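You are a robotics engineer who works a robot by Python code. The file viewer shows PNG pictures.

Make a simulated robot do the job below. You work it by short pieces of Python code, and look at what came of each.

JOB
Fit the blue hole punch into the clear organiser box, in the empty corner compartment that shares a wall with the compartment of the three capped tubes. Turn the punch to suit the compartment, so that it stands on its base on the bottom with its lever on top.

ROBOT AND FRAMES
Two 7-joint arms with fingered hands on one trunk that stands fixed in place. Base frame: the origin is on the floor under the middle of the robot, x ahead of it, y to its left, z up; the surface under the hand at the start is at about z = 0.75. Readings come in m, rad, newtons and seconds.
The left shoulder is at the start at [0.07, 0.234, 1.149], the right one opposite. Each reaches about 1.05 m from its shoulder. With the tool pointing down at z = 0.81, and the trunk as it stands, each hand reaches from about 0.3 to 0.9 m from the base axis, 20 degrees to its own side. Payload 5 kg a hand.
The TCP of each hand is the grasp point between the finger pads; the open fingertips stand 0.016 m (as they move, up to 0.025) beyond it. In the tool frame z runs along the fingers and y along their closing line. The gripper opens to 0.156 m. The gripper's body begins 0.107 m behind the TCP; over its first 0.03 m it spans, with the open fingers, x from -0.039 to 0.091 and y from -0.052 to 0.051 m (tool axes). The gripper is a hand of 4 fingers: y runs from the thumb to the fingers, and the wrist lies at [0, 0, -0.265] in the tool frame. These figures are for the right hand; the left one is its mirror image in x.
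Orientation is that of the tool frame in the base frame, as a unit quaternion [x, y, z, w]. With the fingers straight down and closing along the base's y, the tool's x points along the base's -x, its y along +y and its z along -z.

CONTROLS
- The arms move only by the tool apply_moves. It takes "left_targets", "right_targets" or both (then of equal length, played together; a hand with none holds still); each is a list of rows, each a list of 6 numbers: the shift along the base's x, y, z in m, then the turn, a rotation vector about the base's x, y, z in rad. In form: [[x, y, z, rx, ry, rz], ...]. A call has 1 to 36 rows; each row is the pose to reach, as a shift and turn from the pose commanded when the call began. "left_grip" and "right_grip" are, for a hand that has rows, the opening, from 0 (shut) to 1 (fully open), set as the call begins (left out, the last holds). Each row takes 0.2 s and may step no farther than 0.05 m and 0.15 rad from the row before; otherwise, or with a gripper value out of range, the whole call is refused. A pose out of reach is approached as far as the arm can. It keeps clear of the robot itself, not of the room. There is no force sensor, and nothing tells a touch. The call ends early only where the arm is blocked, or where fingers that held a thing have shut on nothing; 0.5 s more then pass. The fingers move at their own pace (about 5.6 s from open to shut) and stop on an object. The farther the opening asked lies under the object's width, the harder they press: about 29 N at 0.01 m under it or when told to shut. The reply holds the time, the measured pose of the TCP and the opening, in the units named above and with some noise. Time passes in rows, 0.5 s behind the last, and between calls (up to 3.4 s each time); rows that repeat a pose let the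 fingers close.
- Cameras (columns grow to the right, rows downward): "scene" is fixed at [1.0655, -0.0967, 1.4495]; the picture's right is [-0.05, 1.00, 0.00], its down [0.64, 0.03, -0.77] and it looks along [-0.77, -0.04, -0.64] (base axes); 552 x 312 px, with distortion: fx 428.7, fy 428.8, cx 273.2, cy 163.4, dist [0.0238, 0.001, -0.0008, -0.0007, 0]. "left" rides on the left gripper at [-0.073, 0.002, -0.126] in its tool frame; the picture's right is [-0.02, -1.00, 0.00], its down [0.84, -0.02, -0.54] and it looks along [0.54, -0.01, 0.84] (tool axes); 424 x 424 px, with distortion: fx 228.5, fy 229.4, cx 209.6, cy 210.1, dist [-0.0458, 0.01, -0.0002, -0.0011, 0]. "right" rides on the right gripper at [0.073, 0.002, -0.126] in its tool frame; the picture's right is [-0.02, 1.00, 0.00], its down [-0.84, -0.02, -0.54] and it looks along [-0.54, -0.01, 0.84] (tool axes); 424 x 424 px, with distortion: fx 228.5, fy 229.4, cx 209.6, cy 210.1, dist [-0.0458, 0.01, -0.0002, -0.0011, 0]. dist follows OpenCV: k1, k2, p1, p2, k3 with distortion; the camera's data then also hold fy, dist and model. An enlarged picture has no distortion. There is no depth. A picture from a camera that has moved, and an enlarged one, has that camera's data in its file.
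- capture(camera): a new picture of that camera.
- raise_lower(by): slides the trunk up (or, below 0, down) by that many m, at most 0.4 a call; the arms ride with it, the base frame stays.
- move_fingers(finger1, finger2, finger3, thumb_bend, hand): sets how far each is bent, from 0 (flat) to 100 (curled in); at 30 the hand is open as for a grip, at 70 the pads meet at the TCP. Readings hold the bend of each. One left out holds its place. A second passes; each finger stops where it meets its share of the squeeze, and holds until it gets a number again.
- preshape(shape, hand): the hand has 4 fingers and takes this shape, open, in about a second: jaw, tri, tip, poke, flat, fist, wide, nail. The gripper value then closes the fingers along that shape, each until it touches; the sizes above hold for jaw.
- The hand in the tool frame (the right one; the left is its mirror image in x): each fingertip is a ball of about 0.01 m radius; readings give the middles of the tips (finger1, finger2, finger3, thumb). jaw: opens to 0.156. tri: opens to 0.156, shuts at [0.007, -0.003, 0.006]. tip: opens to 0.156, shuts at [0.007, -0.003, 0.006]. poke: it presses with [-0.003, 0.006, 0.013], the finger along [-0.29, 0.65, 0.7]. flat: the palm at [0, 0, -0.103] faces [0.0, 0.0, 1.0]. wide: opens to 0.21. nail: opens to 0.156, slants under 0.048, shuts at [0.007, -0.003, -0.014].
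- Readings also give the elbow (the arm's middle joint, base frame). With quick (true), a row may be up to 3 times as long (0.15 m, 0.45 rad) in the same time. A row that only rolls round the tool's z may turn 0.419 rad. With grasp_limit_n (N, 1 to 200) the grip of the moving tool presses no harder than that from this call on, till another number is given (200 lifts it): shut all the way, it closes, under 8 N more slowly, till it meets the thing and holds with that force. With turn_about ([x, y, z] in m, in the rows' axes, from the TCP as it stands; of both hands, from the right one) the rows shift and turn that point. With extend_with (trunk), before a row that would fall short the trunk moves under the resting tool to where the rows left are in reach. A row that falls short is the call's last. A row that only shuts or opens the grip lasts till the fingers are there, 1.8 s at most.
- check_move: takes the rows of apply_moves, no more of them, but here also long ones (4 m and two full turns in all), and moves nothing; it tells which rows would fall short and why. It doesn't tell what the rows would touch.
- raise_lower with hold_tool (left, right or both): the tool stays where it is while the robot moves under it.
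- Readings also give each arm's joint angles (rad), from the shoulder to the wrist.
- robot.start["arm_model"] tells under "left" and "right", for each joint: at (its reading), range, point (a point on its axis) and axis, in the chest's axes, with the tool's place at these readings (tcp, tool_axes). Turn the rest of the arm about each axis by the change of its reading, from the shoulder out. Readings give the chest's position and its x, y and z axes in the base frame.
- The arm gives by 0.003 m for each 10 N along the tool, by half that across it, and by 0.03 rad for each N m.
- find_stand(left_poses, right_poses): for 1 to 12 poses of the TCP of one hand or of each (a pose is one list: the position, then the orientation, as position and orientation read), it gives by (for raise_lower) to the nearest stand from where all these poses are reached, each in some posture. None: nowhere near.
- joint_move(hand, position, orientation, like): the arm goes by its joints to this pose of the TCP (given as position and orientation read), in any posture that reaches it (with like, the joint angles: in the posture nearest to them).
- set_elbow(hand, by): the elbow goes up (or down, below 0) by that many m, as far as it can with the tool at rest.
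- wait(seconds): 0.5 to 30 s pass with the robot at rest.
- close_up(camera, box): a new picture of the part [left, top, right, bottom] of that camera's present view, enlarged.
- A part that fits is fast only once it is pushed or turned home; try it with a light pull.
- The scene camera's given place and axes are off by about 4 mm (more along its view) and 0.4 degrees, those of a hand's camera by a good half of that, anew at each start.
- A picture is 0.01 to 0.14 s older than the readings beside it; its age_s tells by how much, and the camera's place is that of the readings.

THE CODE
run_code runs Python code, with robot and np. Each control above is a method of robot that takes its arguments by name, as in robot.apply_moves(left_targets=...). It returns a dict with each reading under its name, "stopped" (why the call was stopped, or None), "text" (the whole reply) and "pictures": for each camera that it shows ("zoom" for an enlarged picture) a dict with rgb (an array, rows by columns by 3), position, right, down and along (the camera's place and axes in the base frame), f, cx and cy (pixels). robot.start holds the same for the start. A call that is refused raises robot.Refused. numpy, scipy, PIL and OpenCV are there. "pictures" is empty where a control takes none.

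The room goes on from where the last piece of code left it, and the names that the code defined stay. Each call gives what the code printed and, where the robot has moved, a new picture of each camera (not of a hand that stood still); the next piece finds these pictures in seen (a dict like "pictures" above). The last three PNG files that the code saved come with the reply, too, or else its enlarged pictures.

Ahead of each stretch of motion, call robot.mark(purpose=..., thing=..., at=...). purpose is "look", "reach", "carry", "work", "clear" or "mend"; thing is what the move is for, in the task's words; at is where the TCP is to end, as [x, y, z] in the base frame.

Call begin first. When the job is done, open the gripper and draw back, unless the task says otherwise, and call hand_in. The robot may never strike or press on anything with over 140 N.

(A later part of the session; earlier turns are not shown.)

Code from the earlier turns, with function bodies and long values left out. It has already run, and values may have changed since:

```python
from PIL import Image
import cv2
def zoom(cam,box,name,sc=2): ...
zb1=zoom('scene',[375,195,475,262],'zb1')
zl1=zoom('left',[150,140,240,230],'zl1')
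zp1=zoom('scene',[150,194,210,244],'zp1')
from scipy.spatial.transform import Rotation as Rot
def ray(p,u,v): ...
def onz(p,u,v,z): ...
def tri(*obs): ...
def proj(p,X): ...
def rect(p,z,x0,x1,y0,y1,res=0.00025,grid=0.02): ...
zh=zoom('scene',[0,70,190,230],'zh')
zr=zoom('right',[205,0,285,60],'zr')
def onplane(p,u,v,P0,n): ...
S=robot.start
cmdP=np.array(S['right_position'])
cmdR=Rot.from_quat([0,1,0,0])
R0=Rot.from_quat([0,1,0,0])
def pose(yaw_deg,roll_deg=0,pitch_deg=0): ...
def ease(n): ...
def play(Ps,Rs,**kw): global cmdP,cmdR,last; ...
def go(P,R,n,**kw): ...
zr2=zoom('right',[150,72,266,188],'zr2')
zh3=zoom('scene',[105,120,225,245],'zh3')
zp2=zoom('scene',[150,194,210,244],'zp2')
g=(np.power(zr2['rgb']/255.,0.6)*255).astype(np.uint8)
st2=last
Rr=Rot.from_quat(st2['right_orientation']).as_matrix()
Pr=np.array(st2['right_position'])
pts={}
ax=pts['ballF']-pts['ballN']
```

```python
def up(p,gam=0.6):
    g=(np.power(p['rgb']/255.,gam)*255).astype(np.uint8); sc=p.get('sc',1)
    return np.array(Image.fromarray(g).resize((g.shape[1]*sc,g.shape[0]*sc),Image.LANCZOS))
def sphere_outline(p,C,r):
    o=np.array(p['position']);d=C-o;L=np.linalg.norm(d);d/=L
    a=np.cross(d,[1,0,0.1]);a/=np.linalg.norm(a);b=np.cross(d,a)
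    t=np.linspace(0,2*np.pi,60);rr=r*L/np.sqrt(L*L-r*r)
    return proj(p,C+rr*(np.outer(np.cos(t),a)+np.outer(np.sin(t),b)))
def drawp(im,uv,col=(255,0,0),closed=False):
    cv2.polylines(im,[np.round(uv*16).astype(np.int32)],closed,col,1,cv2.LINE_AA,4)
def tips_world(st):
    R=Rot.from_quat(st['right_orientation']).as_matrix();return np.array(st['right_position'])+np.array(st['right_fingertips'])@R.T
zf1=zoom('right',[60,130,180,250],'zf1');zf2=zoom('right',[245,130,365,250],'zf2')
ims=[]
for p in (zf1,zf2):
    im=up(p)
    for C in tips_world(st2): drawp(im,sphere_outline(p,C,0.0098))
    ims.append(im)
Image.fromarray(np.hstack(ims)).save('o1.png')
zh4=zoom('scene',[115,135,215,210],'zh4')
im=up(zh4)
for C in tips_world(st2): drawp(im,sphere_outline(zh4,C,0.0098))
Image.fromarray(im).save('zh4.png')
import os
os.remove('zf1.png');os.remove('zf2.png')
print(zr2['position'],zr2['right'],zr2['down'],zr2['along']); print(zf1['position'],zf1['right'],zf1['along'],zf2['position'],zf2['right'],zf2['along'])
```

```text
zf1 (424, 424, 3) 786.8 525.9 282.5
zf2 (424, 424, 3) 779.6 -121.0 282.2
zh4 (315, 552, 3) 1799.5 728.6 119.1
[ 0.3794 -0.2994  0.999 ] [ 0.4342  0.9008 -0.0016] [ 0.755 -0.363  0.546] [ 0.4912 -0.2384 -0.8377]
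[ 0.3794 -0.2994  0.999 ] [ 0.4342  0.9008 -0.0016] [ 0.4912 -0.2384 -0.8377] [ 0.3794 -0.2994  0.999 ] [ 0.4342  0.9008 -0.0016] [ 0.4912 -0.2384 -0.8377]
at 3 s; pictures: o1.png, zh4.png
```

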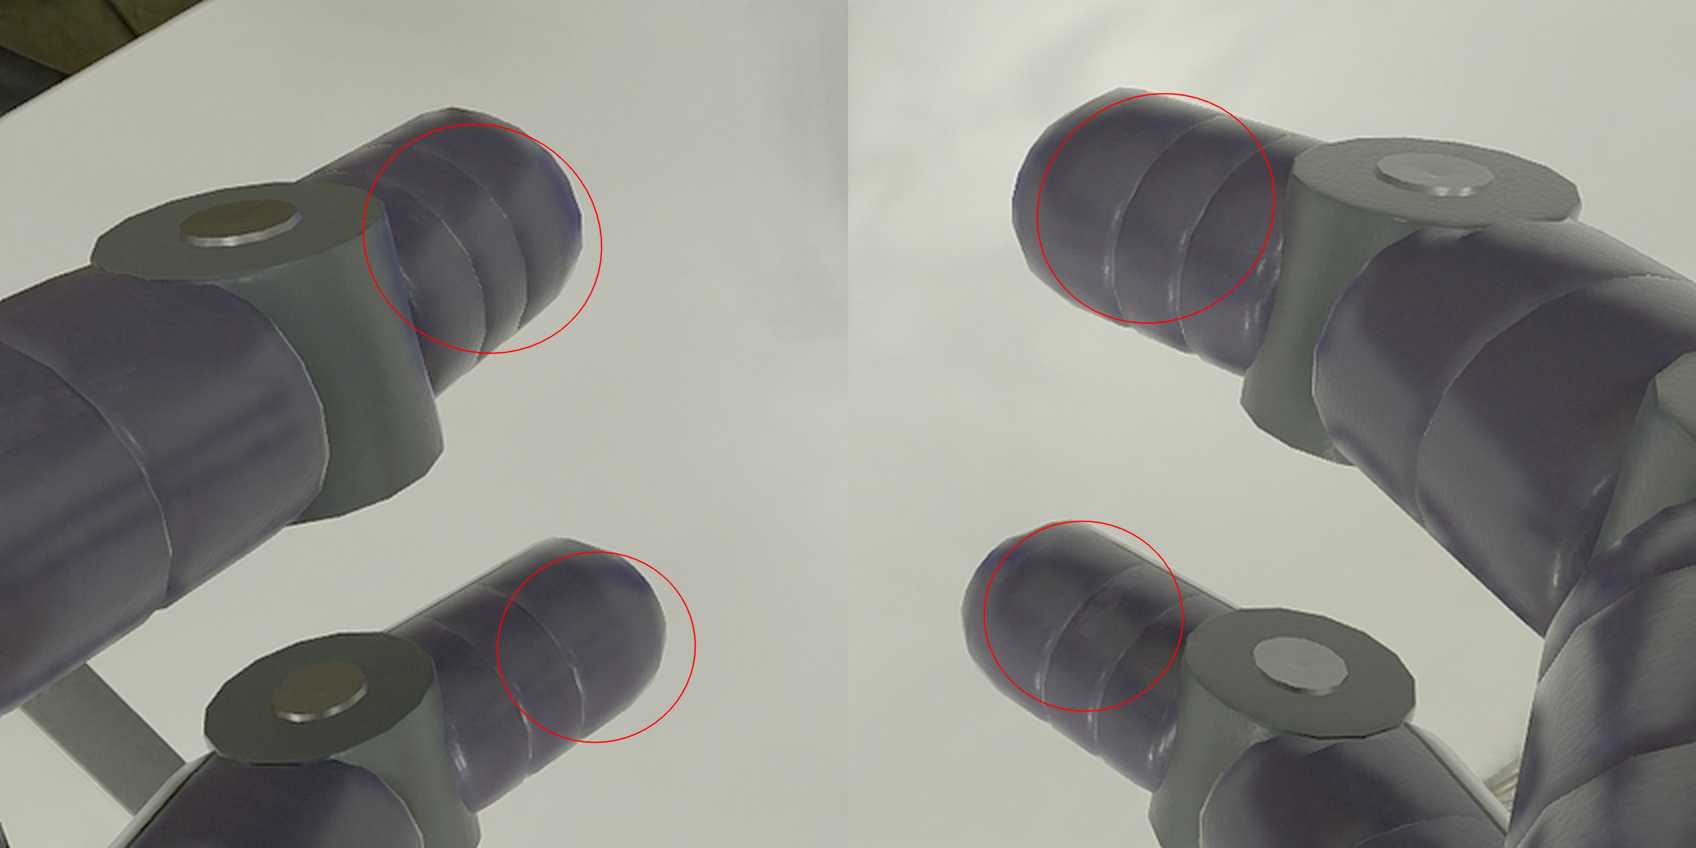

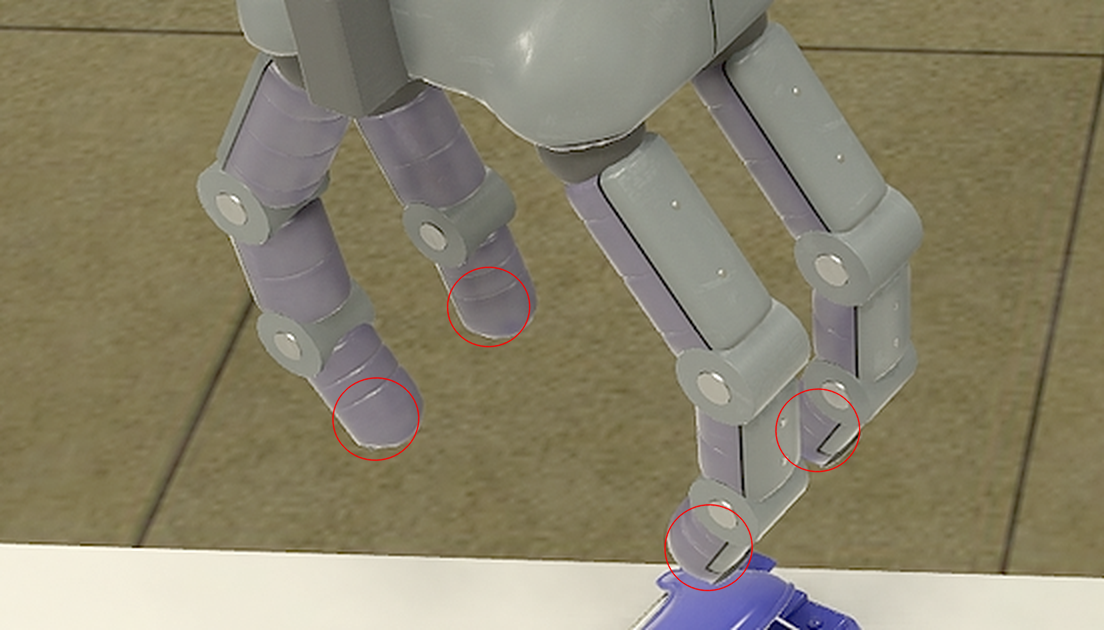

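```python
nomL=np.array([[-0.022,0.088,0.006],[0.022,0.088,0.006],[0.022,-0.088,0.006],[-0.022,-0.088,0.006]])
PL=np.array([0.5988,0.14635,1.04165]);tipsL=PL+nomL@R0.as_matrix().T
zg1=zoom('left',[10,140,130,260],'zg1');zg2=zoom('left',[290,140,410,260],'zg2')
ims=[]
for p in (zg1,zg2):
    im=up(p)
    for C in tipsL: drawp(im,sphere_outline(p,C,0.0098))
    ims.append(im)
Image.fromarray(np.hstack(ims)).save('o1.png')
zh5=zoom('scene',[380,135,552,210],'zh5',sc=3)
im=up(zh5)
for C in tipsL: drawp(im,sphere_outline(zh5,C,0.0098))
Image.fromarray(im).save('zh5.png')
os.remove('zg1.png');os.remove('zg2.png')
zl3=zoom('left',[364,170,424,230],'zl3');Image.fromarray(up(zl3)).save('zl3.png')
print(zg1['position'],zg1['right'],zg1['along'])
```

```text
zg1 (424, 424, 3) 769.9 693.2 246.8
zg2 (424, 424, 3) 762.0 -270.2 246.6
zh5 (315, 552, 3) 1394.3 -346.9 127.6
zl3 (424, 424, 3) 1487.3 -1027.8 279.7
[0.6706 0.1485 1.1688] [ 0.023  -0.9997 -0.0007] [-0.5432 -0.012  -0.8396]
at 3 s; pictures: o1.png, zh5.png, zl3.png
```

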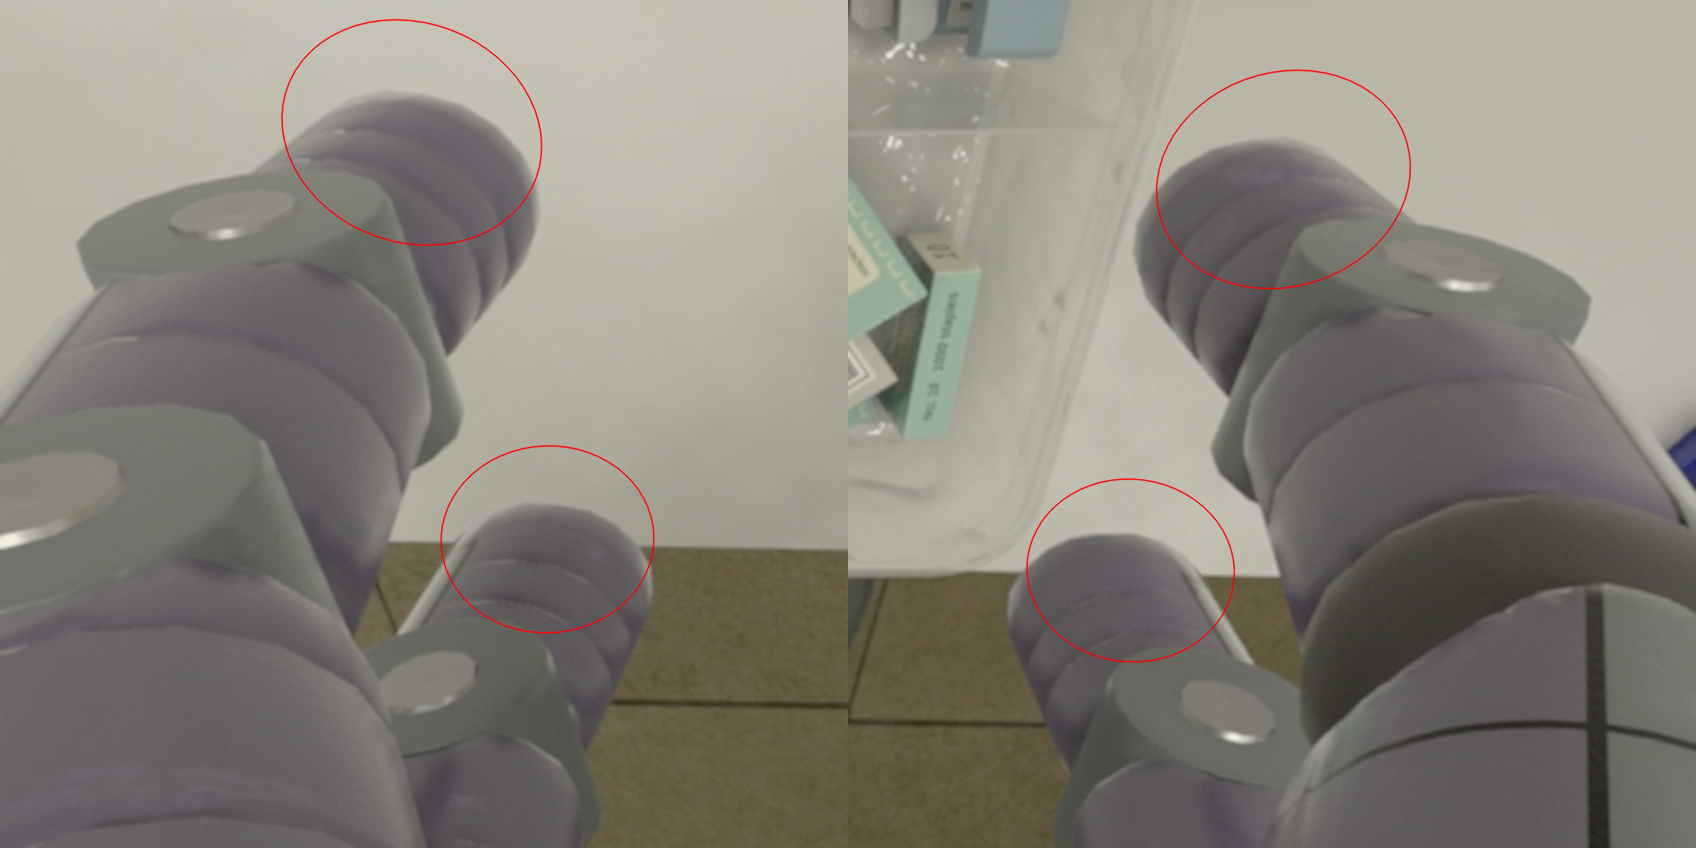

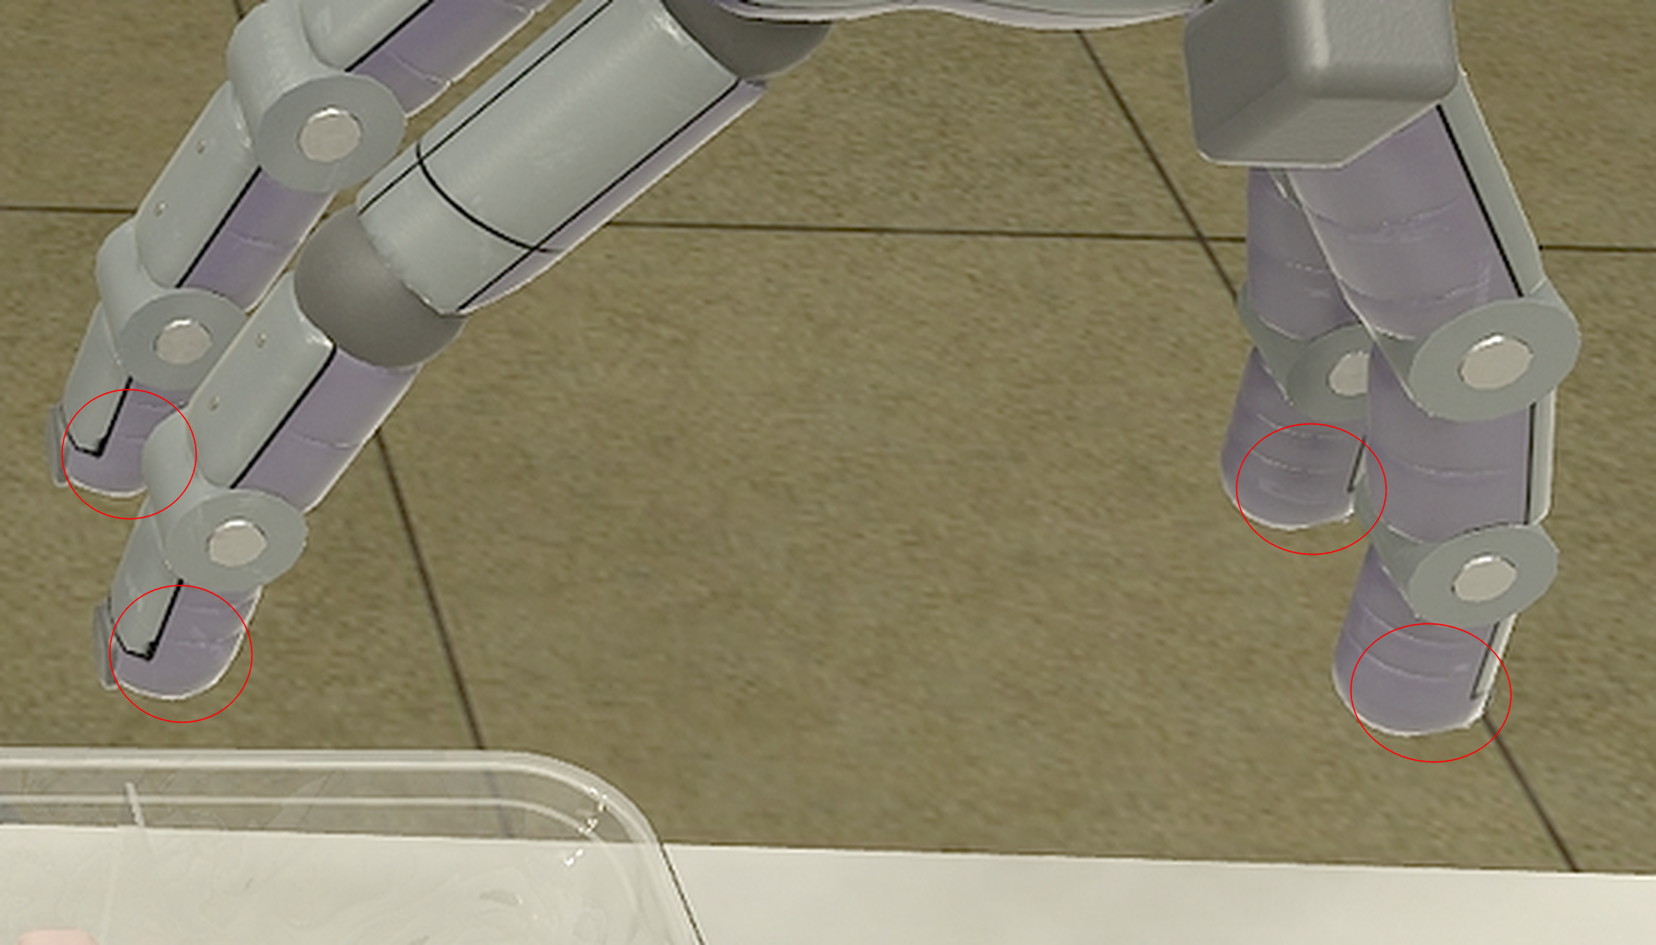

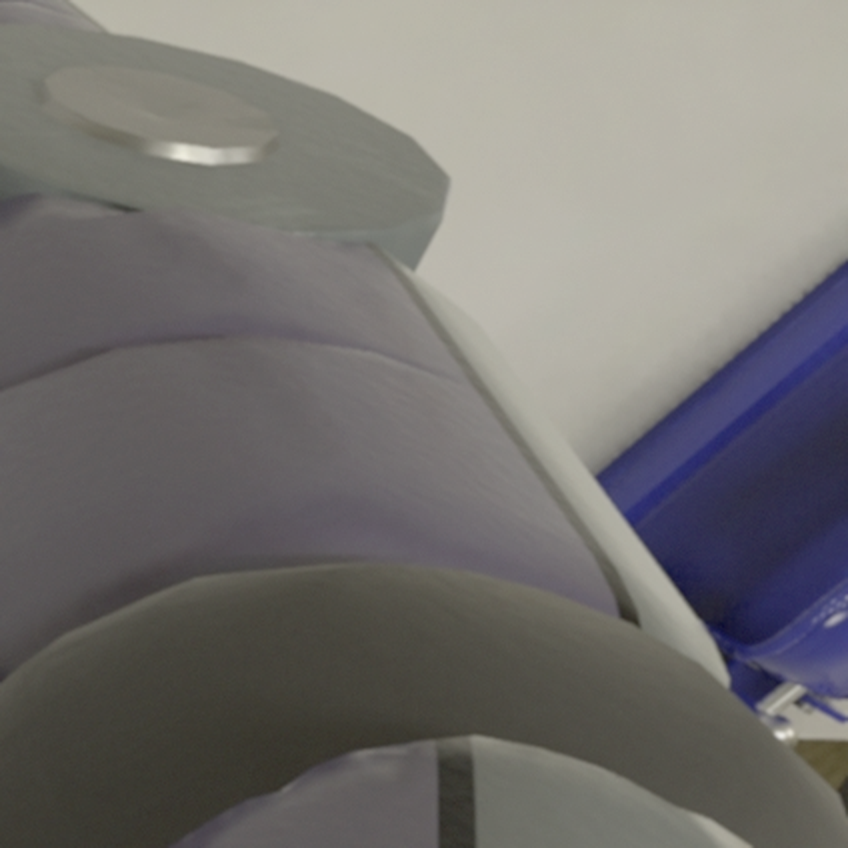

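```python
from scipy.optimize import least_squares
def corr(p,e):
    M=np.stack([p['right'],p['down'],p['along']],1).astype(float)
    U,_,Vt=np.linalg.svd(M);M=U@Vt
    q=dict(p);q['position']=np.array(p['position'])+M@e[:3];M2=M@Rot.from_rotvec(e[3:]).as_matrix()
    q['right'],q['down'],q['along']=M2.T;return q
H={'R0':(np.array(S['right_position']),R0.as_matrix()),'L':(PL,R0.as_matrix()),'R2':(np.array(st2['right_position']),Rot.from_quat(st2['right_orientation']).as_matrix())}
# (pic,cam,hand,joint,finger x sign,face sign,y sign,u,v)
J=[(zf1,'r','R2','d2',1,1,-1,240,218),(zf1,'r','R2','d2',-1,1,-1,320,688),(zf2,'r','R2','d2',1,1,1,587,171),(zf2,'r','R2','d2',-1,1,1,451,662),
(zg1,'l','L','d1',-1,-1,1,232,210),(zg1,'l','L','d1',1,-1,1,427,677),(zg2,'l','L','d1',-1,-1,-1,595,262),(zg2,'l','L','d1',1,-1,-1,380,708),
(zh5,'s','L','p1',1,-1,-1,330,135),(zh5,'s','L','d1',1,-1,-1,183,341),(zh5,'s','L','d1',-1,-1,-1,237,543),(zh5,'s','L','p1',-1,-1,1,1496,362),(zh5,'s','L','d1',-1,-1,1,1484,578),
(zh4,'s','R2','p2',-1,-1,-1,230,209),(zh4,'s','R2','d2',-1,-1,-1,287,346),(zh4,'s','R2','d2',1,-1,-1,433,237),(zh4,'s','R2','p2',-1,-1,1,711,388),(zh4,'s','R2','d2',-1,-1,1,720,514),(zh4,'s','R2','p2',1,-1,1,829,270),(zh4,'s','R2','d2',1,-1,1,834,395),
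(zh,'s','R0','p1',-1,-1,1,514,450),(zh,'s','R0','d1',-1,-1,1,577,531),(zh,'s','R0','p1',-1,-1,-1,101,437),(zh,'s','R0','d1',-1,-1,-1,109,516),(zh,'s','R0','p1',1,-1,1,554,367),(zh,'s','R0','d1',1,-1,1,613,447),(zh,'s','R0','d1',1,-1,-1,170,434)]
F={'ballN':[(zp1,'s',644,75),(zr2,'r',357,196)],'ballF':[(zp1,'s',351,375),(zr2,'r',372,800)],'rivN':[(zp1,'s',759,190),(zr2,'r',533,179)],
'plateF':[(zp1,'s',484,538),(zr2,'r',551,782),(zr,'r',511,102)],'plateN':[(zp1,'s',809,186),(zr2,'r',584,126)],'topplF':[(zp1,'s',369,445),(zr2,'r',415,806)],'topplN':[(zp1,'s',700,98),(zr2,'r',412,131)],
'rivF':[(zp1,'s',474,496),(zr,'r',491,12)],'cross':[(zb1,'s',385,541),(zl1,'l',632,161)],'divend':[(zb1,'s',888,546),(zl1,'l',63,169)],'green':[(zb1,'s',108,325),(zl1,'l',795,490)]}
E=[(zb1,'s',300,131),(zb1,'s',1000,154),(zp2,'s',100,90),(zp2,'s',1000,117),(zl1,'l',20,741),(zl1,'l',800,756),(zr2,'r',0,157),(zr2,'r',270,2),(zg1,'l',800,549),(zg2,'l',150,573)]
def res(x):
    e={'s':x[0:6],'r':x[6:12],'l':x[12:18]};jt={'d1':x[18:20],'p1':x[20:22],'d2':x[22:24],'p2':x[24:26]};h={'d':x[26],'p':x[27]};xe,zt=x[28:30]
    o=[]
    for p,c,hd,j,fx,fs,ys,u,v in J:
        P,R=H[hd];X=P+R@np.array([0.022*fx+fs*h[j[0]],ys*jt[j][0],jt[j][1]])
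        oo,d=ray(corr(p,e[c]),u,v);o+=list(np.cross(X-oo,d)/0.0005)
    Xs={}
    for k,ob in F.items():
        cs=[(corr(p,e[c]),u,v) for p,c,u,v in ob];X,_=tri(*cs);Xs[k]=X
        for q,u,v in cs:
            oo,d=ray(q,u,v);o+=list(np.cross(X-oo,d)/0.0005)
    for p,c,u,v in E: o.append((onz(corr(p,e[c]),u,v,zt)[0]-xe)/0.0005)
    o.append((np.hypot(0.088-x[18],0.006-x[19])-np.hypot(0.0485-x[22],0.006-x[23]))/0.0005)
    o+=list(x[0:6]/np.array([.004,.004,.006,.007,.007,.007]))+list(x[6:18]/np.array([.0022,.0022,.003,.004,.004,.004]*2))
    res.Xs=Xs
    return np.array(o)
x0=np.r_[np.zeros(18),0.0825,-0.024,0.07,-0.0627,0.0616,-0.0226,0.0665,-0.0628,0.011,0.012,0.374,0.75]
sol=least_squares(res,x0,x_scale=0.001);x=sol.x;res(x)
print(sol.cost,len(sol.fun));print(x[:18].reshape(3,6));print(x[18:26].reshape(4,2),x[26:]);print(res.Xs)
print(np.sqrt(np.diag(np.linalg.inv(sol.jac.T@sol.jac))))
print(np.linalg.norm(res.Xs['ballF']-res.Xs['ballN']))
CE={'s':x[0:6],'r':x[6:12],'l':x[12:18]}
```

```text
88.29392635378045 179
[[ 0.0076  0.0011 -0.0033 -0.0015 -0.0093  0.003 ]
 [-0.0001  0.0021 -0.0002  0.0041  0.0062 -0.0023]
 [-0.0001 -0.0055 -0.0009 -0.0038  0.0063 -0.0004]]
[[ 0.0841 -0.0201]
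 [ 0.071  -0.0594]
 [ 0.0613 -0.0164]
 [ 0.0673 -0.0576]] [0.0094 0.0112 0.3773 0.7494]
{'ballN': array([ 0.3999, -0.3191,  0.7803]), 'ballF': array([ 0.4724, -0.3534,  0.7807]), 'rivN': array([ 0.4095, -0.2991,  0.7621]), 'plateF': array([ 0.4898, -0.3306,  0.7612]), 'plateN': array([ 0.4069, -0.2907,  0.7608]), 'topplF': array([ 0.4798, -0.35  ,  0.7719]), 'topplN': array([ 0.3971, -0.3106,  0.7722]), 'rivF': array([ 0.4818, -0.3336,  0.762 ]), 'cross': array([0.5431, 0.1312, 0.8017]), 'divend': array([0.5384, 0.2321, 0.7999]), 'green': array([0.4607, 0.0919, 0.7706])}
[0.0008 0.0015 0.0013 0.0018 0.0011 0.0004 0.0006 0.0012 0.0017 0.0029
 0.0034 0.0019 0.0006 0.001  0.0015 0.0017 0.0025 0.0011 0.0002 0.0017
 0.0002 0.0018 0.0003 0.0019 0.0004 0.0019 0.0004 0.0005 0.0006 0.0023]
0.08023352974589154
at 3 s; pictures: none, as the robot has not moved
```

```python
from scipy.optimize import fsolve
L1,L2,L3=0.068,0.0415,0.0263;Bf=np.array([0.071-L1*np.sin(np.radians(38.2)),-0.0594-L1*np.cos(np.radians(38.2))])
def fk(t1,q):
    p1=Bf+L1*np.array([np.sin(t1),np.cos(t1)]);p2=p1+L2*np.array([np.sin(t1-q),np.cos(t1-q)]);p3=p2+L3*np.array([np.sin(t1-1.5*q),np.cos(t1-1.5*q)]);return p1,p2,p3
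def fik(y):
    s=fsolve(lambda s:fk(*s)[2]-[y,0.006],[0.6,0.7]);return s,fk(*s)
for w in (0.156,0.077,0.06,0.045,0.03,0.0):
    s,p=fik(w/2+0.01);print(w,np.degrees([s[0],s[0]-s[1],s[0]-1.5*s[1]]),p)
cr=corr(zr2,CE['r']);cs=corr(zp1,CE['s'])
Xs=res.Xs
ax=(Xs['ballF']-Xs['ballN'])+(Xs['plateF']-Xs['plateN'])+(Xs['topplF']-Xs['topplN']);ax[2]=0;ax/=np.linalg.norm(ax)
yawP=np.degrees(np.arctan2(ax[1],ax[0]));vx=np.array([-ax[1],ax[0],0]);print(yawP)
O=(Xs['ballF']+Xs['ballN'])/2;O[2]=0.75
def toP(X):return np.array([(X-O)@ax,(X-O)@vx,X[2]-0.75])
for nm,uv in dict(n1=(300,81),n2=(550,82),l1=(226,140),l2=(262,740),r1=(619,140),r2=(609,320),f1=(540,791)).items():
    print(nm,toP(onz(cr,*uv,0.751)),toP(onz(cr,*uv,0.755)),toP(onz(cr,*uv,0.758)))
for nm,uv in dict(f1=(300,516),f2=(450,587),r1=(560,557),r2=(800,287)).items():
    print('scene',nm,toP(onz(cs,*uv,0.75)))
for nm,a,b in [('lipF',(482,383),(513,760)),('lipN',(722,132),(517,270)),('earF',(347,304),(268,680)),('earN',(524,132),(247,335)),('hingeF',(328,363),(298,745))]:
    X,e=tri((cs,*a),(cr,*b));print(nm,toP(X),e)
for k,X in Xs.items(): print(k,toP(X))
# curves: lip outline in right cam matched to the lip curve in the scene cam
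def curve_match(uvs,poly):
    poly=np.array(poly,float);t=np.linspace(0,len(poly)-1,400);pl=np.stack([np.interp(t,range(len(poly)),poly[:,i]) for i in (0,1)],1)
    for uv in uvs:
        zs=np.arange(0.765,0.81,0.0002);X=np.array([onz(cr,*uv,z) for z in zs]);d=np.linalg.norm(proj(cs,X)[:,None]-pl[None],axis=2).min(1);i=d.argmin();print(uv,toP(X[i]),round(d[i],1))
print('lip');curve_match([(560,286),(603,335),(622,390),(627,460),(623,550),(615,640),(600,720),(570,752)],[(482,383),(505,374),(530,355),(560,328),(600,290),(640,248),(680,204),(712,168),(727,143),(724,132)])
print('cutout');curve_match([(280,355),(320,383),(350,430),(365,500),(368,560),(358,625),(335,655),(300,667)],[(347,304),(385,288),(420,271),(455,244),(495,205),(530,170),(542,150),(535,141),(524,132)])
print('rod');curve_match([(285,400),(290,520),(296,640)],[(418,270),(535,150)])
```

```text
0.156 [38.1741 18.423   8.5475] (array([ 0.071 , -0.0594]), array([ 0.0841, -0.02  ]), array([0.088, 0.006]))
0.077 [ 35.5614  -8.8831 -31.1054] (array([ 0.0685, -0.0575]), array([ 0.0621, -0.0165]), array([0.0485, 0.006 ]))
0.06 [ 32.445  -13.5858 -36.6011] (array([ 0.0654, -0.0555]), array([ 0.0557, -0.0151]), array([0.04 , 0.006]))
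0.045 [ 29.2217 -17.4668 -40.8111] (array([ 0.0621, -0.0535]), array([ 0.0497, -0.0139]), array([0.0325, 0.006 ]))
0.03 [ 25.5967 -21.074  -44.4094] (array([ 0.0583, -0.0515]), array([ 0.0434, -0.0128]), array([0.025, 0.006]))
0.0 [ 17.2418 -27.3459 -49.6397] (array([ 0.0491, -0.0479]), array([ 0.03 , -0.011]), array([0.01 , 0.006]))
-25.478401093307713
n1 [-0.0505 -0.0085  0.001 ] [-0.0507 -0.0083  0.005 ] [-0.0509 -0.0081  0.008 ]
n2 [-0.0504  0.0246  0.001 ] [-0.0506  0.0243  0.005 ] [-0.0508  0.0242  0.008 ]
l1 [-0.0435 -0.0188  0.001 ] [-0.0439 -0.0184  0.005 ] [-0.0442 -0.018   0.008 ]
l2 [ 0.0436 -0.0189  0.001 ] [ 0.0419 -0.0184  0.005 ] [ 0.0406 -0.0181  0.008 ]
r1 [-0.0436  0.0342  0.001 ] [-0.0439  0.0338  0.005 ] [-0.0442  0.0335  0.008 ]
r2 [-0.0208  0.0342  0.001 ] [-0.0215  0.0337  0.005 ] [-0.0221  0.0334  0.008 ]
f1 [0.0528 0.0269 0.001 ] [0.0509 0.0267 0.005 ] [0.0495 0.0264 0.008 ]
scene f1 [ 0.0499 -0.0094  0.    ]
scene f2 [0.0502 0.0229 0.    ]
scene r1 [0.0363 0.0351 0.    ]
scene r2 [-0.033   0.0343  0.    ]
lipF [0.0326 0.0211 0.0323] [0.0007, 0.0007]
lipN [-0.0331  0.0205  0.0319] [0.0015, 0.0015]
earF [ 0.0239 -0.015   0.0248] [0.0002, 0.0002]
earN [-0.0233 -0.0149  0.0242] [0.0002, 0.0002]
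hingeF [ 0.0348 -0.011   0.0227] [0.0002, 0.0002]
ballN [-0.0401 -0.0001  0.0303]
ballF [0.0401 0.0001 0.0307]
rivN [-0.04    0.0221  0.0121]
plateF [0.046  0.0282 0.0112]
plateN [-0.046   0.0285  0.0108]
topplF [0.0454 0.0064 0.0219]
topplN [-0.0463  0.0064  0.0222]
rivF [0.0401 0.0221 0.012 ]
cross [-0.1046  0.468   0.0517]
divend [-0.1522  0.5571  0.0499]
green [-0.1621  0.3971  0.0206]
lip
(560, 286) [-0.0304  0.0247  0.0324] 0.2
(603, 335) [-0.0263  0.0294  0.0412] 0.1
(622, 390) [-0.0201  0.032   0.0418] 0.3
(627, 460) [-0.012   0.0331  0.0426] 0.2
(623, 550) [-0.0007  0.0333  0.0424] 0.6
(615, 640) [0.0114 0.0331 0.0422] 0.5
(600, 720) [0.0231 0.0318 0.0412] 0.5
(570, 752) [0.0294 0.0283 0.0376] 0.5
cutout
(280, 355) [-0.0211 -0.0107  0.0264] 0.1
(320, 383) [-0.0181 -0.0055  0.0286] 1.3
(350, 430) [-0.0138 -0.0015  0.035 ] 0.1
(365, 500) [-0.005   0.0002  0.0352] 0.5
(368, 560) [0.0028 0.0004 0.0356] 0.3
(358, 625) [ 0.0123 -0.0012  0.034 ] 0.5
(335, 655) [ 0.0175 -0.0046  0.0314] 0.1
(300, 667) [ 0.0207 -0.0099  0.0278] 0.6
rod
(285, 400) [-0.0149 -0.0106  0.0236] 0.1
(290, 520) [ 0.0011 -0.0107  0.0234] 0.3
(296, 640) [ 0.0162 -0.0101  0.0292] 22.7
at 3 s; pictures: none, as the robot has not moved
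```

```python
def enh(p):
    im=up(p,1.0).astype(float);lo,hi=np.percentile(im,[2,97]);return np.clip((im-lo)/(hi-lo)*255,0,255).astype(np.uint8)
zw1=zoom('scene',[420,198,480,232],'zw1',sc=2);Image.fromarray(enh(zw1)).save('zw1.png')
zw2=zoom('scene',[425,238,485,272],'zw2',sc=2);Image.fromarray(enh(zw2)).save('zw2.png')
zw3=zoom('left',[145,135,190,180],'zw3',sc=2);zw4=zoom('left',[150,185,195,230],'zw4',sc=2)
os.remove('zw4.png');Image.fromarray(np.hstack([enh(zw3),enh(zw4)])).save('zw3.png')
```

```text
zw1 (315, 552, 3) 3972.0 -1356.1 -320.0
zw2 (315, 552, 3) 3972.0 -1401.4 -688.2
zw3 (424, 424, 3) 2131.2 606.7 703.4
zw4 (424, 424, 3) 2147.7 561.4 236.5
at 3 s; pictures: zw1.png, zw2.png, zw3.png
```

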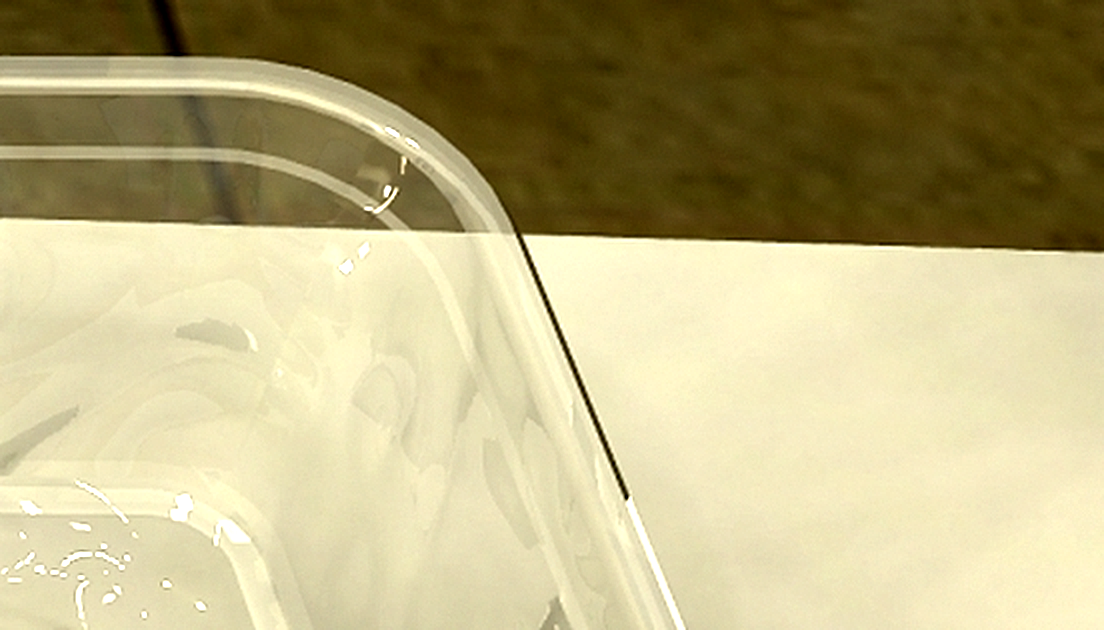

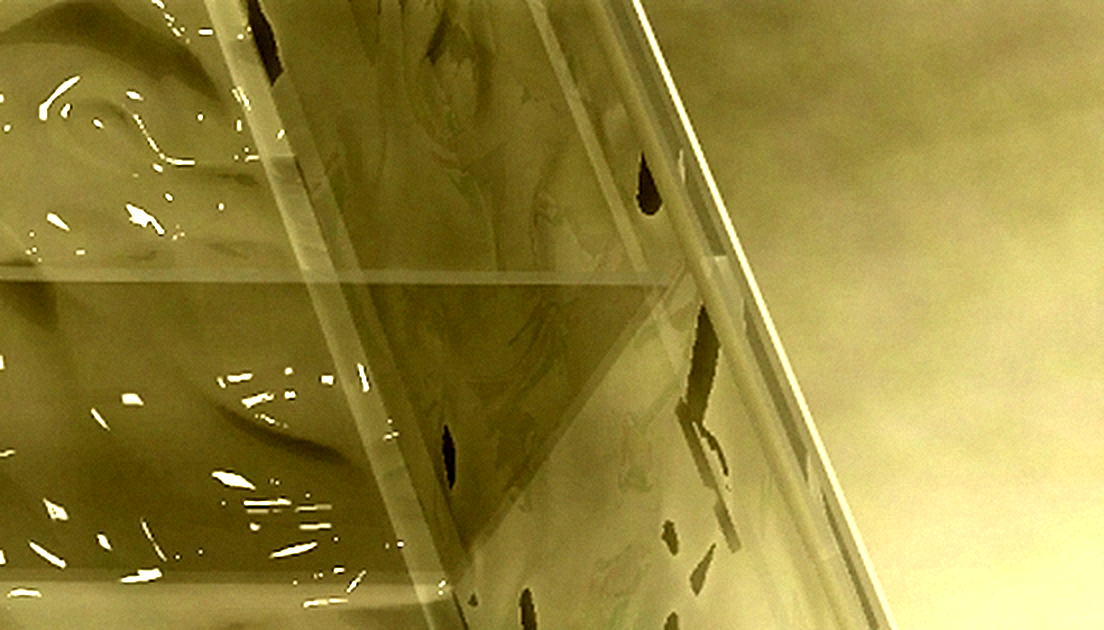

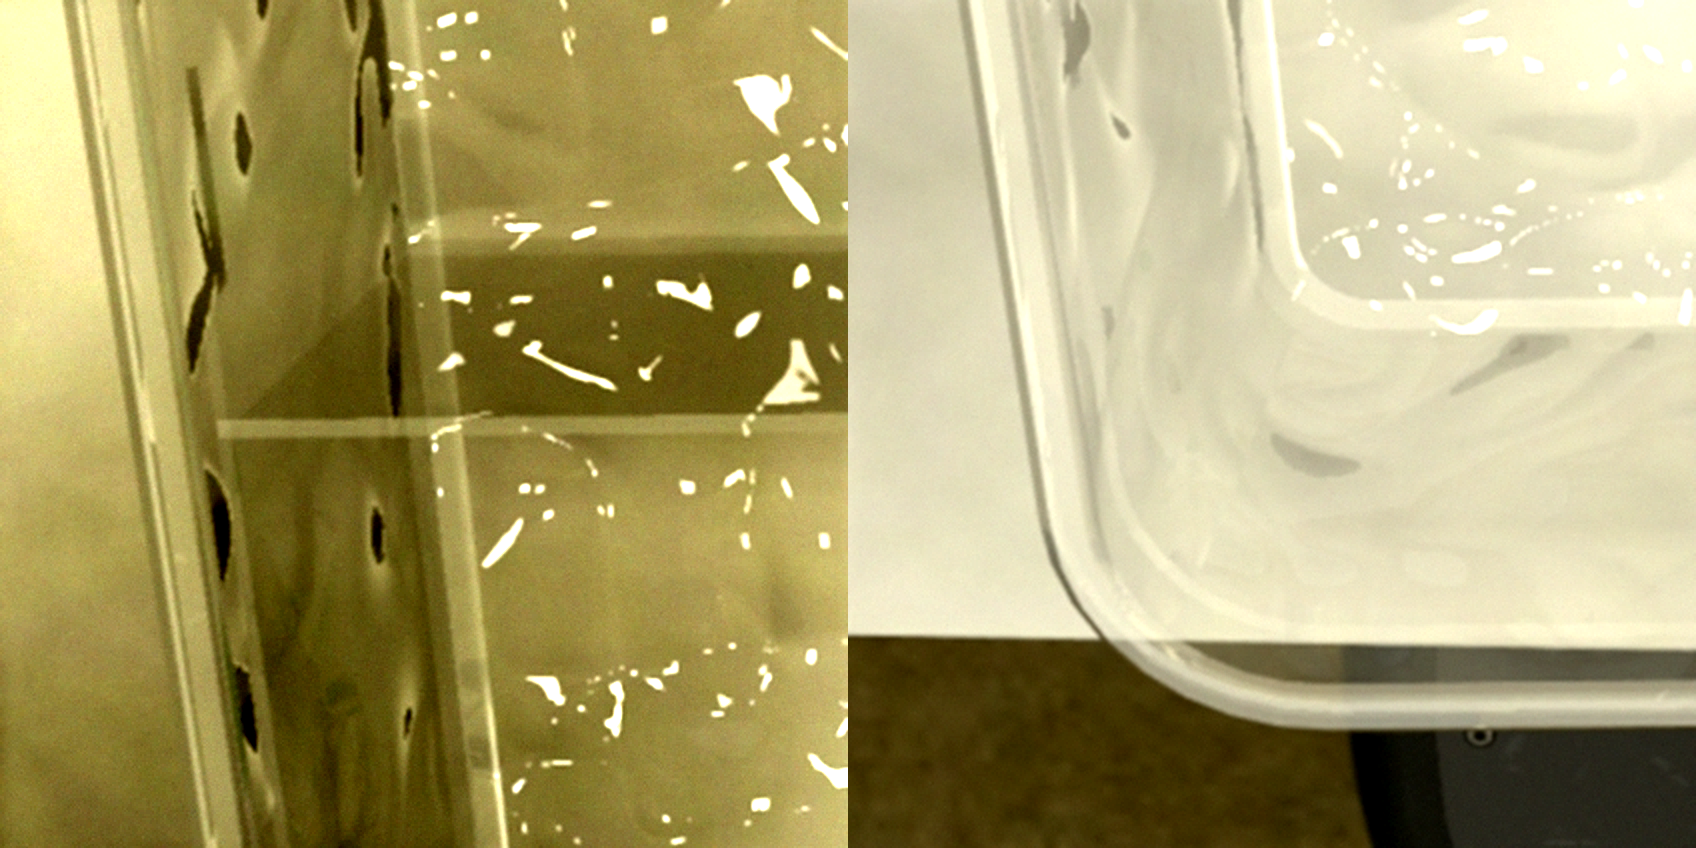

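```python
def plane(p,a,b):
    o,d1=ray(p,*a);_,d2=ray(p,*b);n=np.cross(d1,d2);return o,n/np.linalg.norm(n)
w1,w2,w3,w4=corr(zw1,CE['s']),corr(zw2,CE['s']),corr(zw3,CE['l']),corr(zw4,CE['l'])
def linept(pS,a,b,pL,uv):
    o,n=plane(pS,a,b);return onplane(pL,*uv,o,n)
print('rim outer',linept(w2,(640,0),(896,630),w3,(135,430)))
print('rim inner',linept(w2,(587,0),(845,630),w3,(187,430)))
print('ledge inner',linept(w2,(530,0),(640,270),w3,(232,470)))
print('floor inner',linept(w2,(205,0),(430,630),w3,(463,430)))
print('floor outer',linept(w2,(240,0),(466,630),w3,(432,430)))
print('blob',tri((w2,(703,365)),(w3,(200,330))),tri((w2,(648,190)),(w3,(220,520))),tri((w2,(670,537)),(w3,(243,145))))
print('div end',tri((w2,(668,280))[0:1]+(668,280),(w3,218,429)))
```

```text
rim outer [0.5406 0.2382 0.806 ]
rim inner [0.5398 0.2342 0.8036]
ledge inner [0.533  0.2325 0.7952]
floor inner [0.52   0.2191 0.7486]
floor outer [0.5208 0.2219 0.7511]
Traceback (most recent call last):
  File "code15", line 12, in <module>
    print('blob',tri((w2,(703,365)),(w3,(200,330))),tri((w2,(648,190)),(w3,(220,520))),tri((w2,(670,537)),(w3,(243,145))))
                 ~~~^^^^^^^^^^^^^^^^^^^^^^^^^^^^^^^
  File "code3", line 19, in tri
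    for p,u,v in obs:
        ^^^^^
ValueError: not enough values to unpack (expected 3, got 2)
at 3 s; pictures: none, as the robot has not moved
```

```python
print('blob',tri((w2,703,365),(w3,200,330)),tri((w2,648,190),(w3,220,520)),tri((w2,670,537),(w3,243,145)))
print('div end',tri((w2,668,280),(w3,218,429)))
cb=corr(zb1,CE['s']);cl=corr(zl1,CE['l'])
for z in (0.800,):
    print('long div top (left)',onz(cl,63,169,z),onz(cl,632,161,z),' scene',onz(cb,888,546,z),onz(cb,385,541,z),onz(cb,10,538,z))
    print('short div top (left)',onz(cl,632,161,z),onz(cl,630,720,z),' scene',onz(cb,385,541,z),onz(cb,257,90,z))
for z in (0.751,0.753):
    print(z,'floor near inner',onz(w4,600,298,z),onz(w1,50,514,z),'outer',onz(w4,700,328,z),onz(w1,50,487,z))
    print(z,'floor side inner',onz(w4,440,180,z),onz(w1,250,620,z),'outer',onz(w4,410,180,z),onz(w1,280,620,z))
    print(z,'div foot',onz(w3,700,255,z),onz(w2,100,572,z))
for z in (0.806,):
    print('rim near inner',onz(w4,600,682,z),onz(w1,50,94,z),'outer',onz(w4,700,728,z),onz(w1,50,57,z))
    print('rim side inner',onz(w4,190,250,z),onz(w1,590,520,z),'outer',onz(w4,147,250,z),onz(w1,640,520,z))
```

```text
blob (array([0.5474, 0.2335, 0.7986]), [0.0003, 0.0003]) (array([0.5327, 0.2308, 0.8073]), [0.0006, 0.0006]) (array([0.5601, 0.2303, 0.7869]), [0.0001, 0.0001])
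div end (array([0.5392, 0.2319, 0.8016]), [0.0, 0.0])
long div top (left) [0.5385 0.2321 0.8   ] [0.5425 0.1311 0.8   ]  scene [0.5384 0.232  0.8   ] [0.5416 0.1317 0.8   ] [0.5442 0.0566 0.8   ]
short div top (left) [0.5425 0.1311 0.8   ] [0.4219 0.1261 0.8   ]  scene [0.5416 0.1317 0.8   ] [0.4147 0.1268 0.8   ]
0.751 floor near inner [0.4268 0.1991 0.751 ] [0.4274 0.1953 0.751 ] outer [0.4231 0.1879 0.751 ] [0.4231 0.1962 0.751 ]
0.751 floor side inner [0.4415 0.2161 0.751 ] [0.4428 0.2148 0.751 ] outer [0.4414 0.2194 0.751 ] [0.4426 0.2182 0.751 ]
0.751 div foot [0.5395 0.1941 0.751 ] [0.5397 0.1861 0.751 ]
0.753 floor near inner [0.428  0.1988 0.753 ] [0.4292 0.1945 0.753 ] outer [0.4243 0.1877 0.753 ] [0.425  0.1954 0.753 ]
0.753 floor side inner [0.4427 0.2158 0.753 ] [0.4446 0.2139 0.753 ] outer [0.4426 0.2191 0.753 ] [0.4444 0.2173 0.753 ]
0.753 div foot [0.5401 0.1938 0.753 ] [0.5413 0.1853 0.753 ]
rim near inner [0.4134 0.1942 0.806 ] [0.4136 0.1866 0.806 ] outer [0.4078 0.1841 0.806 ] [0.4076 0.1879 0.806 ]
rim side inner [0.4642 0.2319 0.806 ] [0.4761 0.2305 0.806 ] outer [0.4641 0.236  0.806 ] [0.4759 0.2358 0.806 ]
at 3 s; pictures: none, as the robot has not moved
```

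```python
r=robot.move_fingers(finger1=58,finger2=58,finger3=0,thumb_bend=0,hand='right')
print(r['text'])
st3=r
zh6=zoom('scene',[105,120,225,245],'zh6');Image.fromarray(up(zh6)).save('zh6.png')
```

```text
time: 4.1
left_position: [0.5989, 0.1464, 1.0416]
left_orientation: [0.0, 1.0, 0.0, 0.0]
left_grip_width: 0.1561
left_shape: jaw
left_bend: [30.0, 30.0, 30.0, 30.0]
left_fingertips: [[-0.022, 0.088, 0.0058], [0.0223, 0.088, 0.0059], [0.0219, -0.0876, 0.0063], [-0.0224, -0.0882, 0.0068]]
left_joint angles: [1.449, 0.721, -1.049, 1.557, -1.679, 2.007, -0.784]
left_elbow: [0.3524, 0.4442, 1.1274]
right_position: [0.4446, -0.3309, 0.8734]
right_orientation: [0.21, 0.978, -0.001, 0.0]
right_grip_width: 0.1228
right_shape: fingers
right_bend: [57.0, 57.0, 21.0, 35.0]
right_fingertips: [[0.0224, 0.0349, 0.0056], [-0.0219, 0.0349, 0.0068], [-0.0226, -0.1004, -0.0037], [0.0233, -0.1017, -0.0034]]
right_joint angles: [0.97, 1.602, -1.007, 2.459, 1.553, -1.536, -0.284]
right_elbow: [0.0939, -0.588, 1.1566]
trunk travel left (down, up): [-0.535, 0.405]
chest position: [0.0006, -0.0005, 1.1499]
chest axes: [[1.0, 0.0, -0.0001], [0.0, 1.0, 0.0001], [0.0001, -0.0001, 1.0]]
zh6 (315, 552, 3) 1079.2 547.2 109.1
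at 4 s; pictures: scene, right, zh6.png
```

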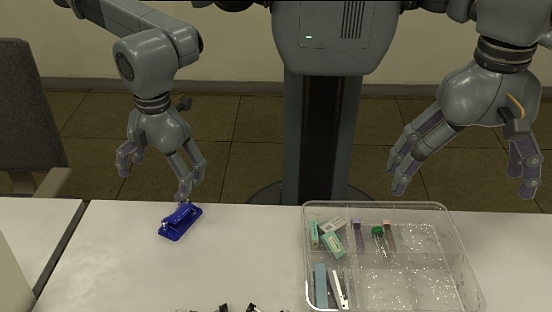

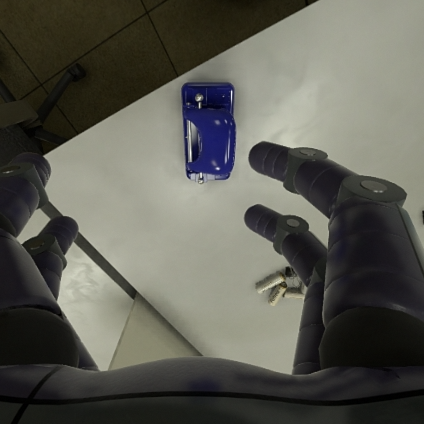

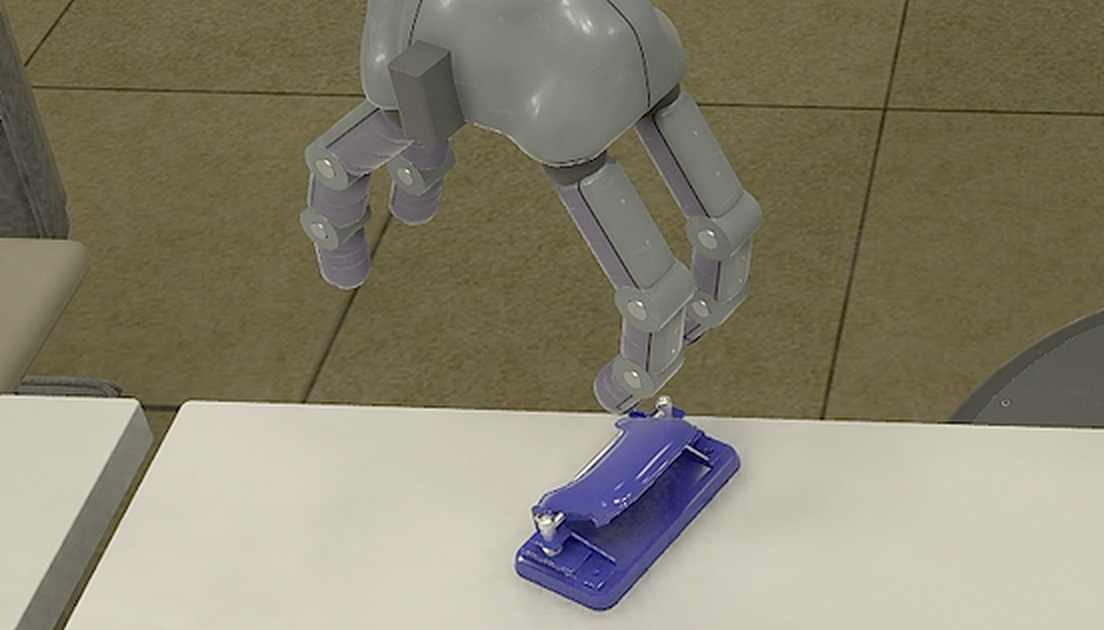

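```python
r=robot.capture(camera='right');print(r['text'],r.keys())
zh6=zoom('scene',[105,120,225,245],'zh6');Image.fromarray(up(zh6)).save('zh6.png')
Image.fromarray(r['pictures']['right']['rgb']).save('c.png')
print(robot.check_move(right_targets=[[0,0,0,0,0,0]])['text'])
```

```text
taken dict_keys(['stopped', 'text', 'taken', 'pictures'])
zh6 (315, 552, 3) 1079.2 547.2 109.1
every row is in reach
right fingertips at the last pose, as now bent (base frame): [[0.439, -0.29, 0.868], [0.479, -0.308, 0.868], [0.423, -0.431, 0.878], [0.382, -0.414, 0.877]]
at 4 s; pictures: scene, zh6.png, c.png
```

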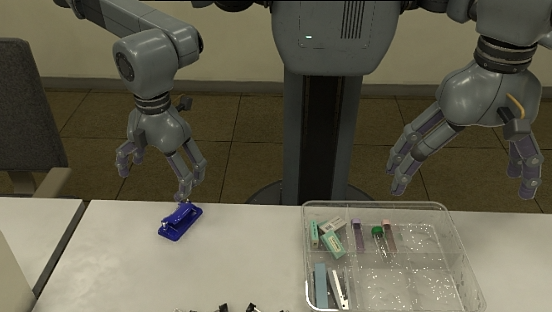

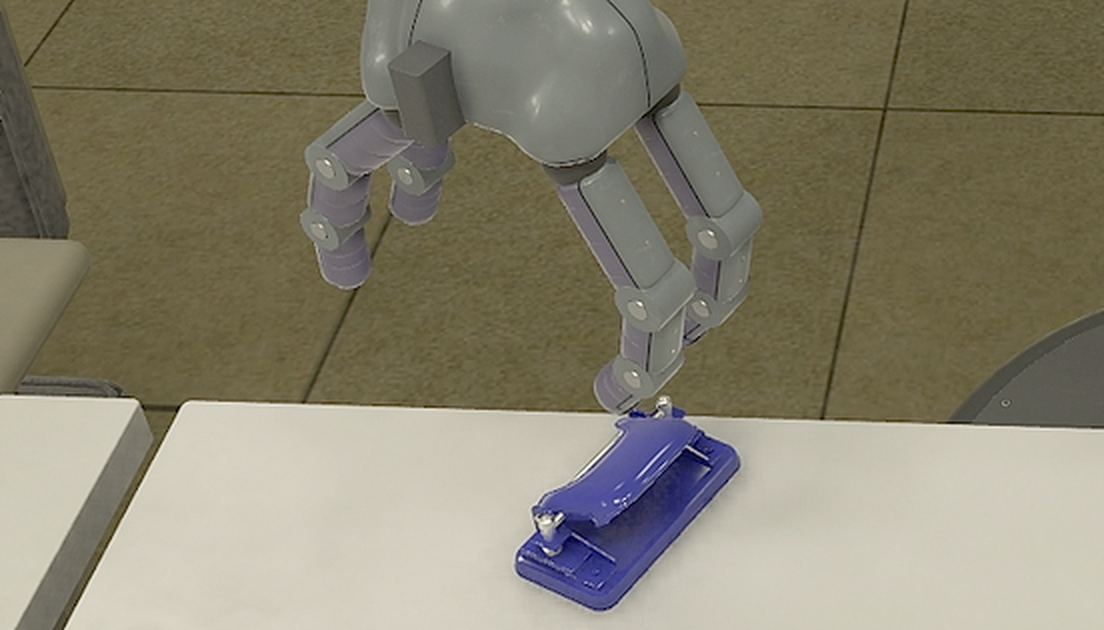

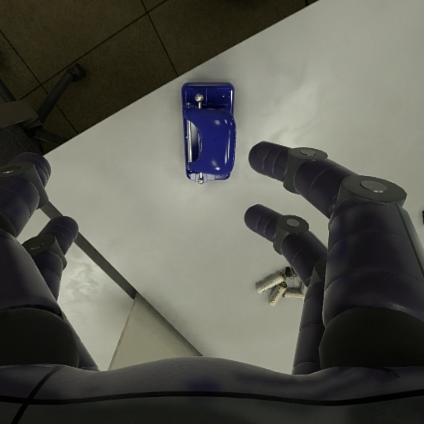

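```python
r=robot.preshape(shape='flat',hand='right')
def show(r):
    for k in ('stopped','time','right_position','right_grip_width','right_shape','right_bend','right_fingertips'): print(k,r.get(k))
show(r);st4=r
zh7=zoom('scene',[105,120,225,245],'zh7');Image.fromarray(up(zh7)).save('zh7.png')
```

```text
stopped None
time 5.0
right_position [0.4445, -0.3309, 0.8733]
right_grip_width 0.0
right_shape flat
right_bend [53.0, 64.0, 63.0, 70.0]
right_fingertips [[0.0211, 0.0343, 0.0203], [-0.0217, 0.0128, 0.0172], [-0.0215, -0.0147, 0.0175], [0.0225, 0.0241, 0.0051]]
zh7 (315, 552, 3) 1079.2 547.2 109.1
at 5 s; pictures: scene, right, zh7.png
```

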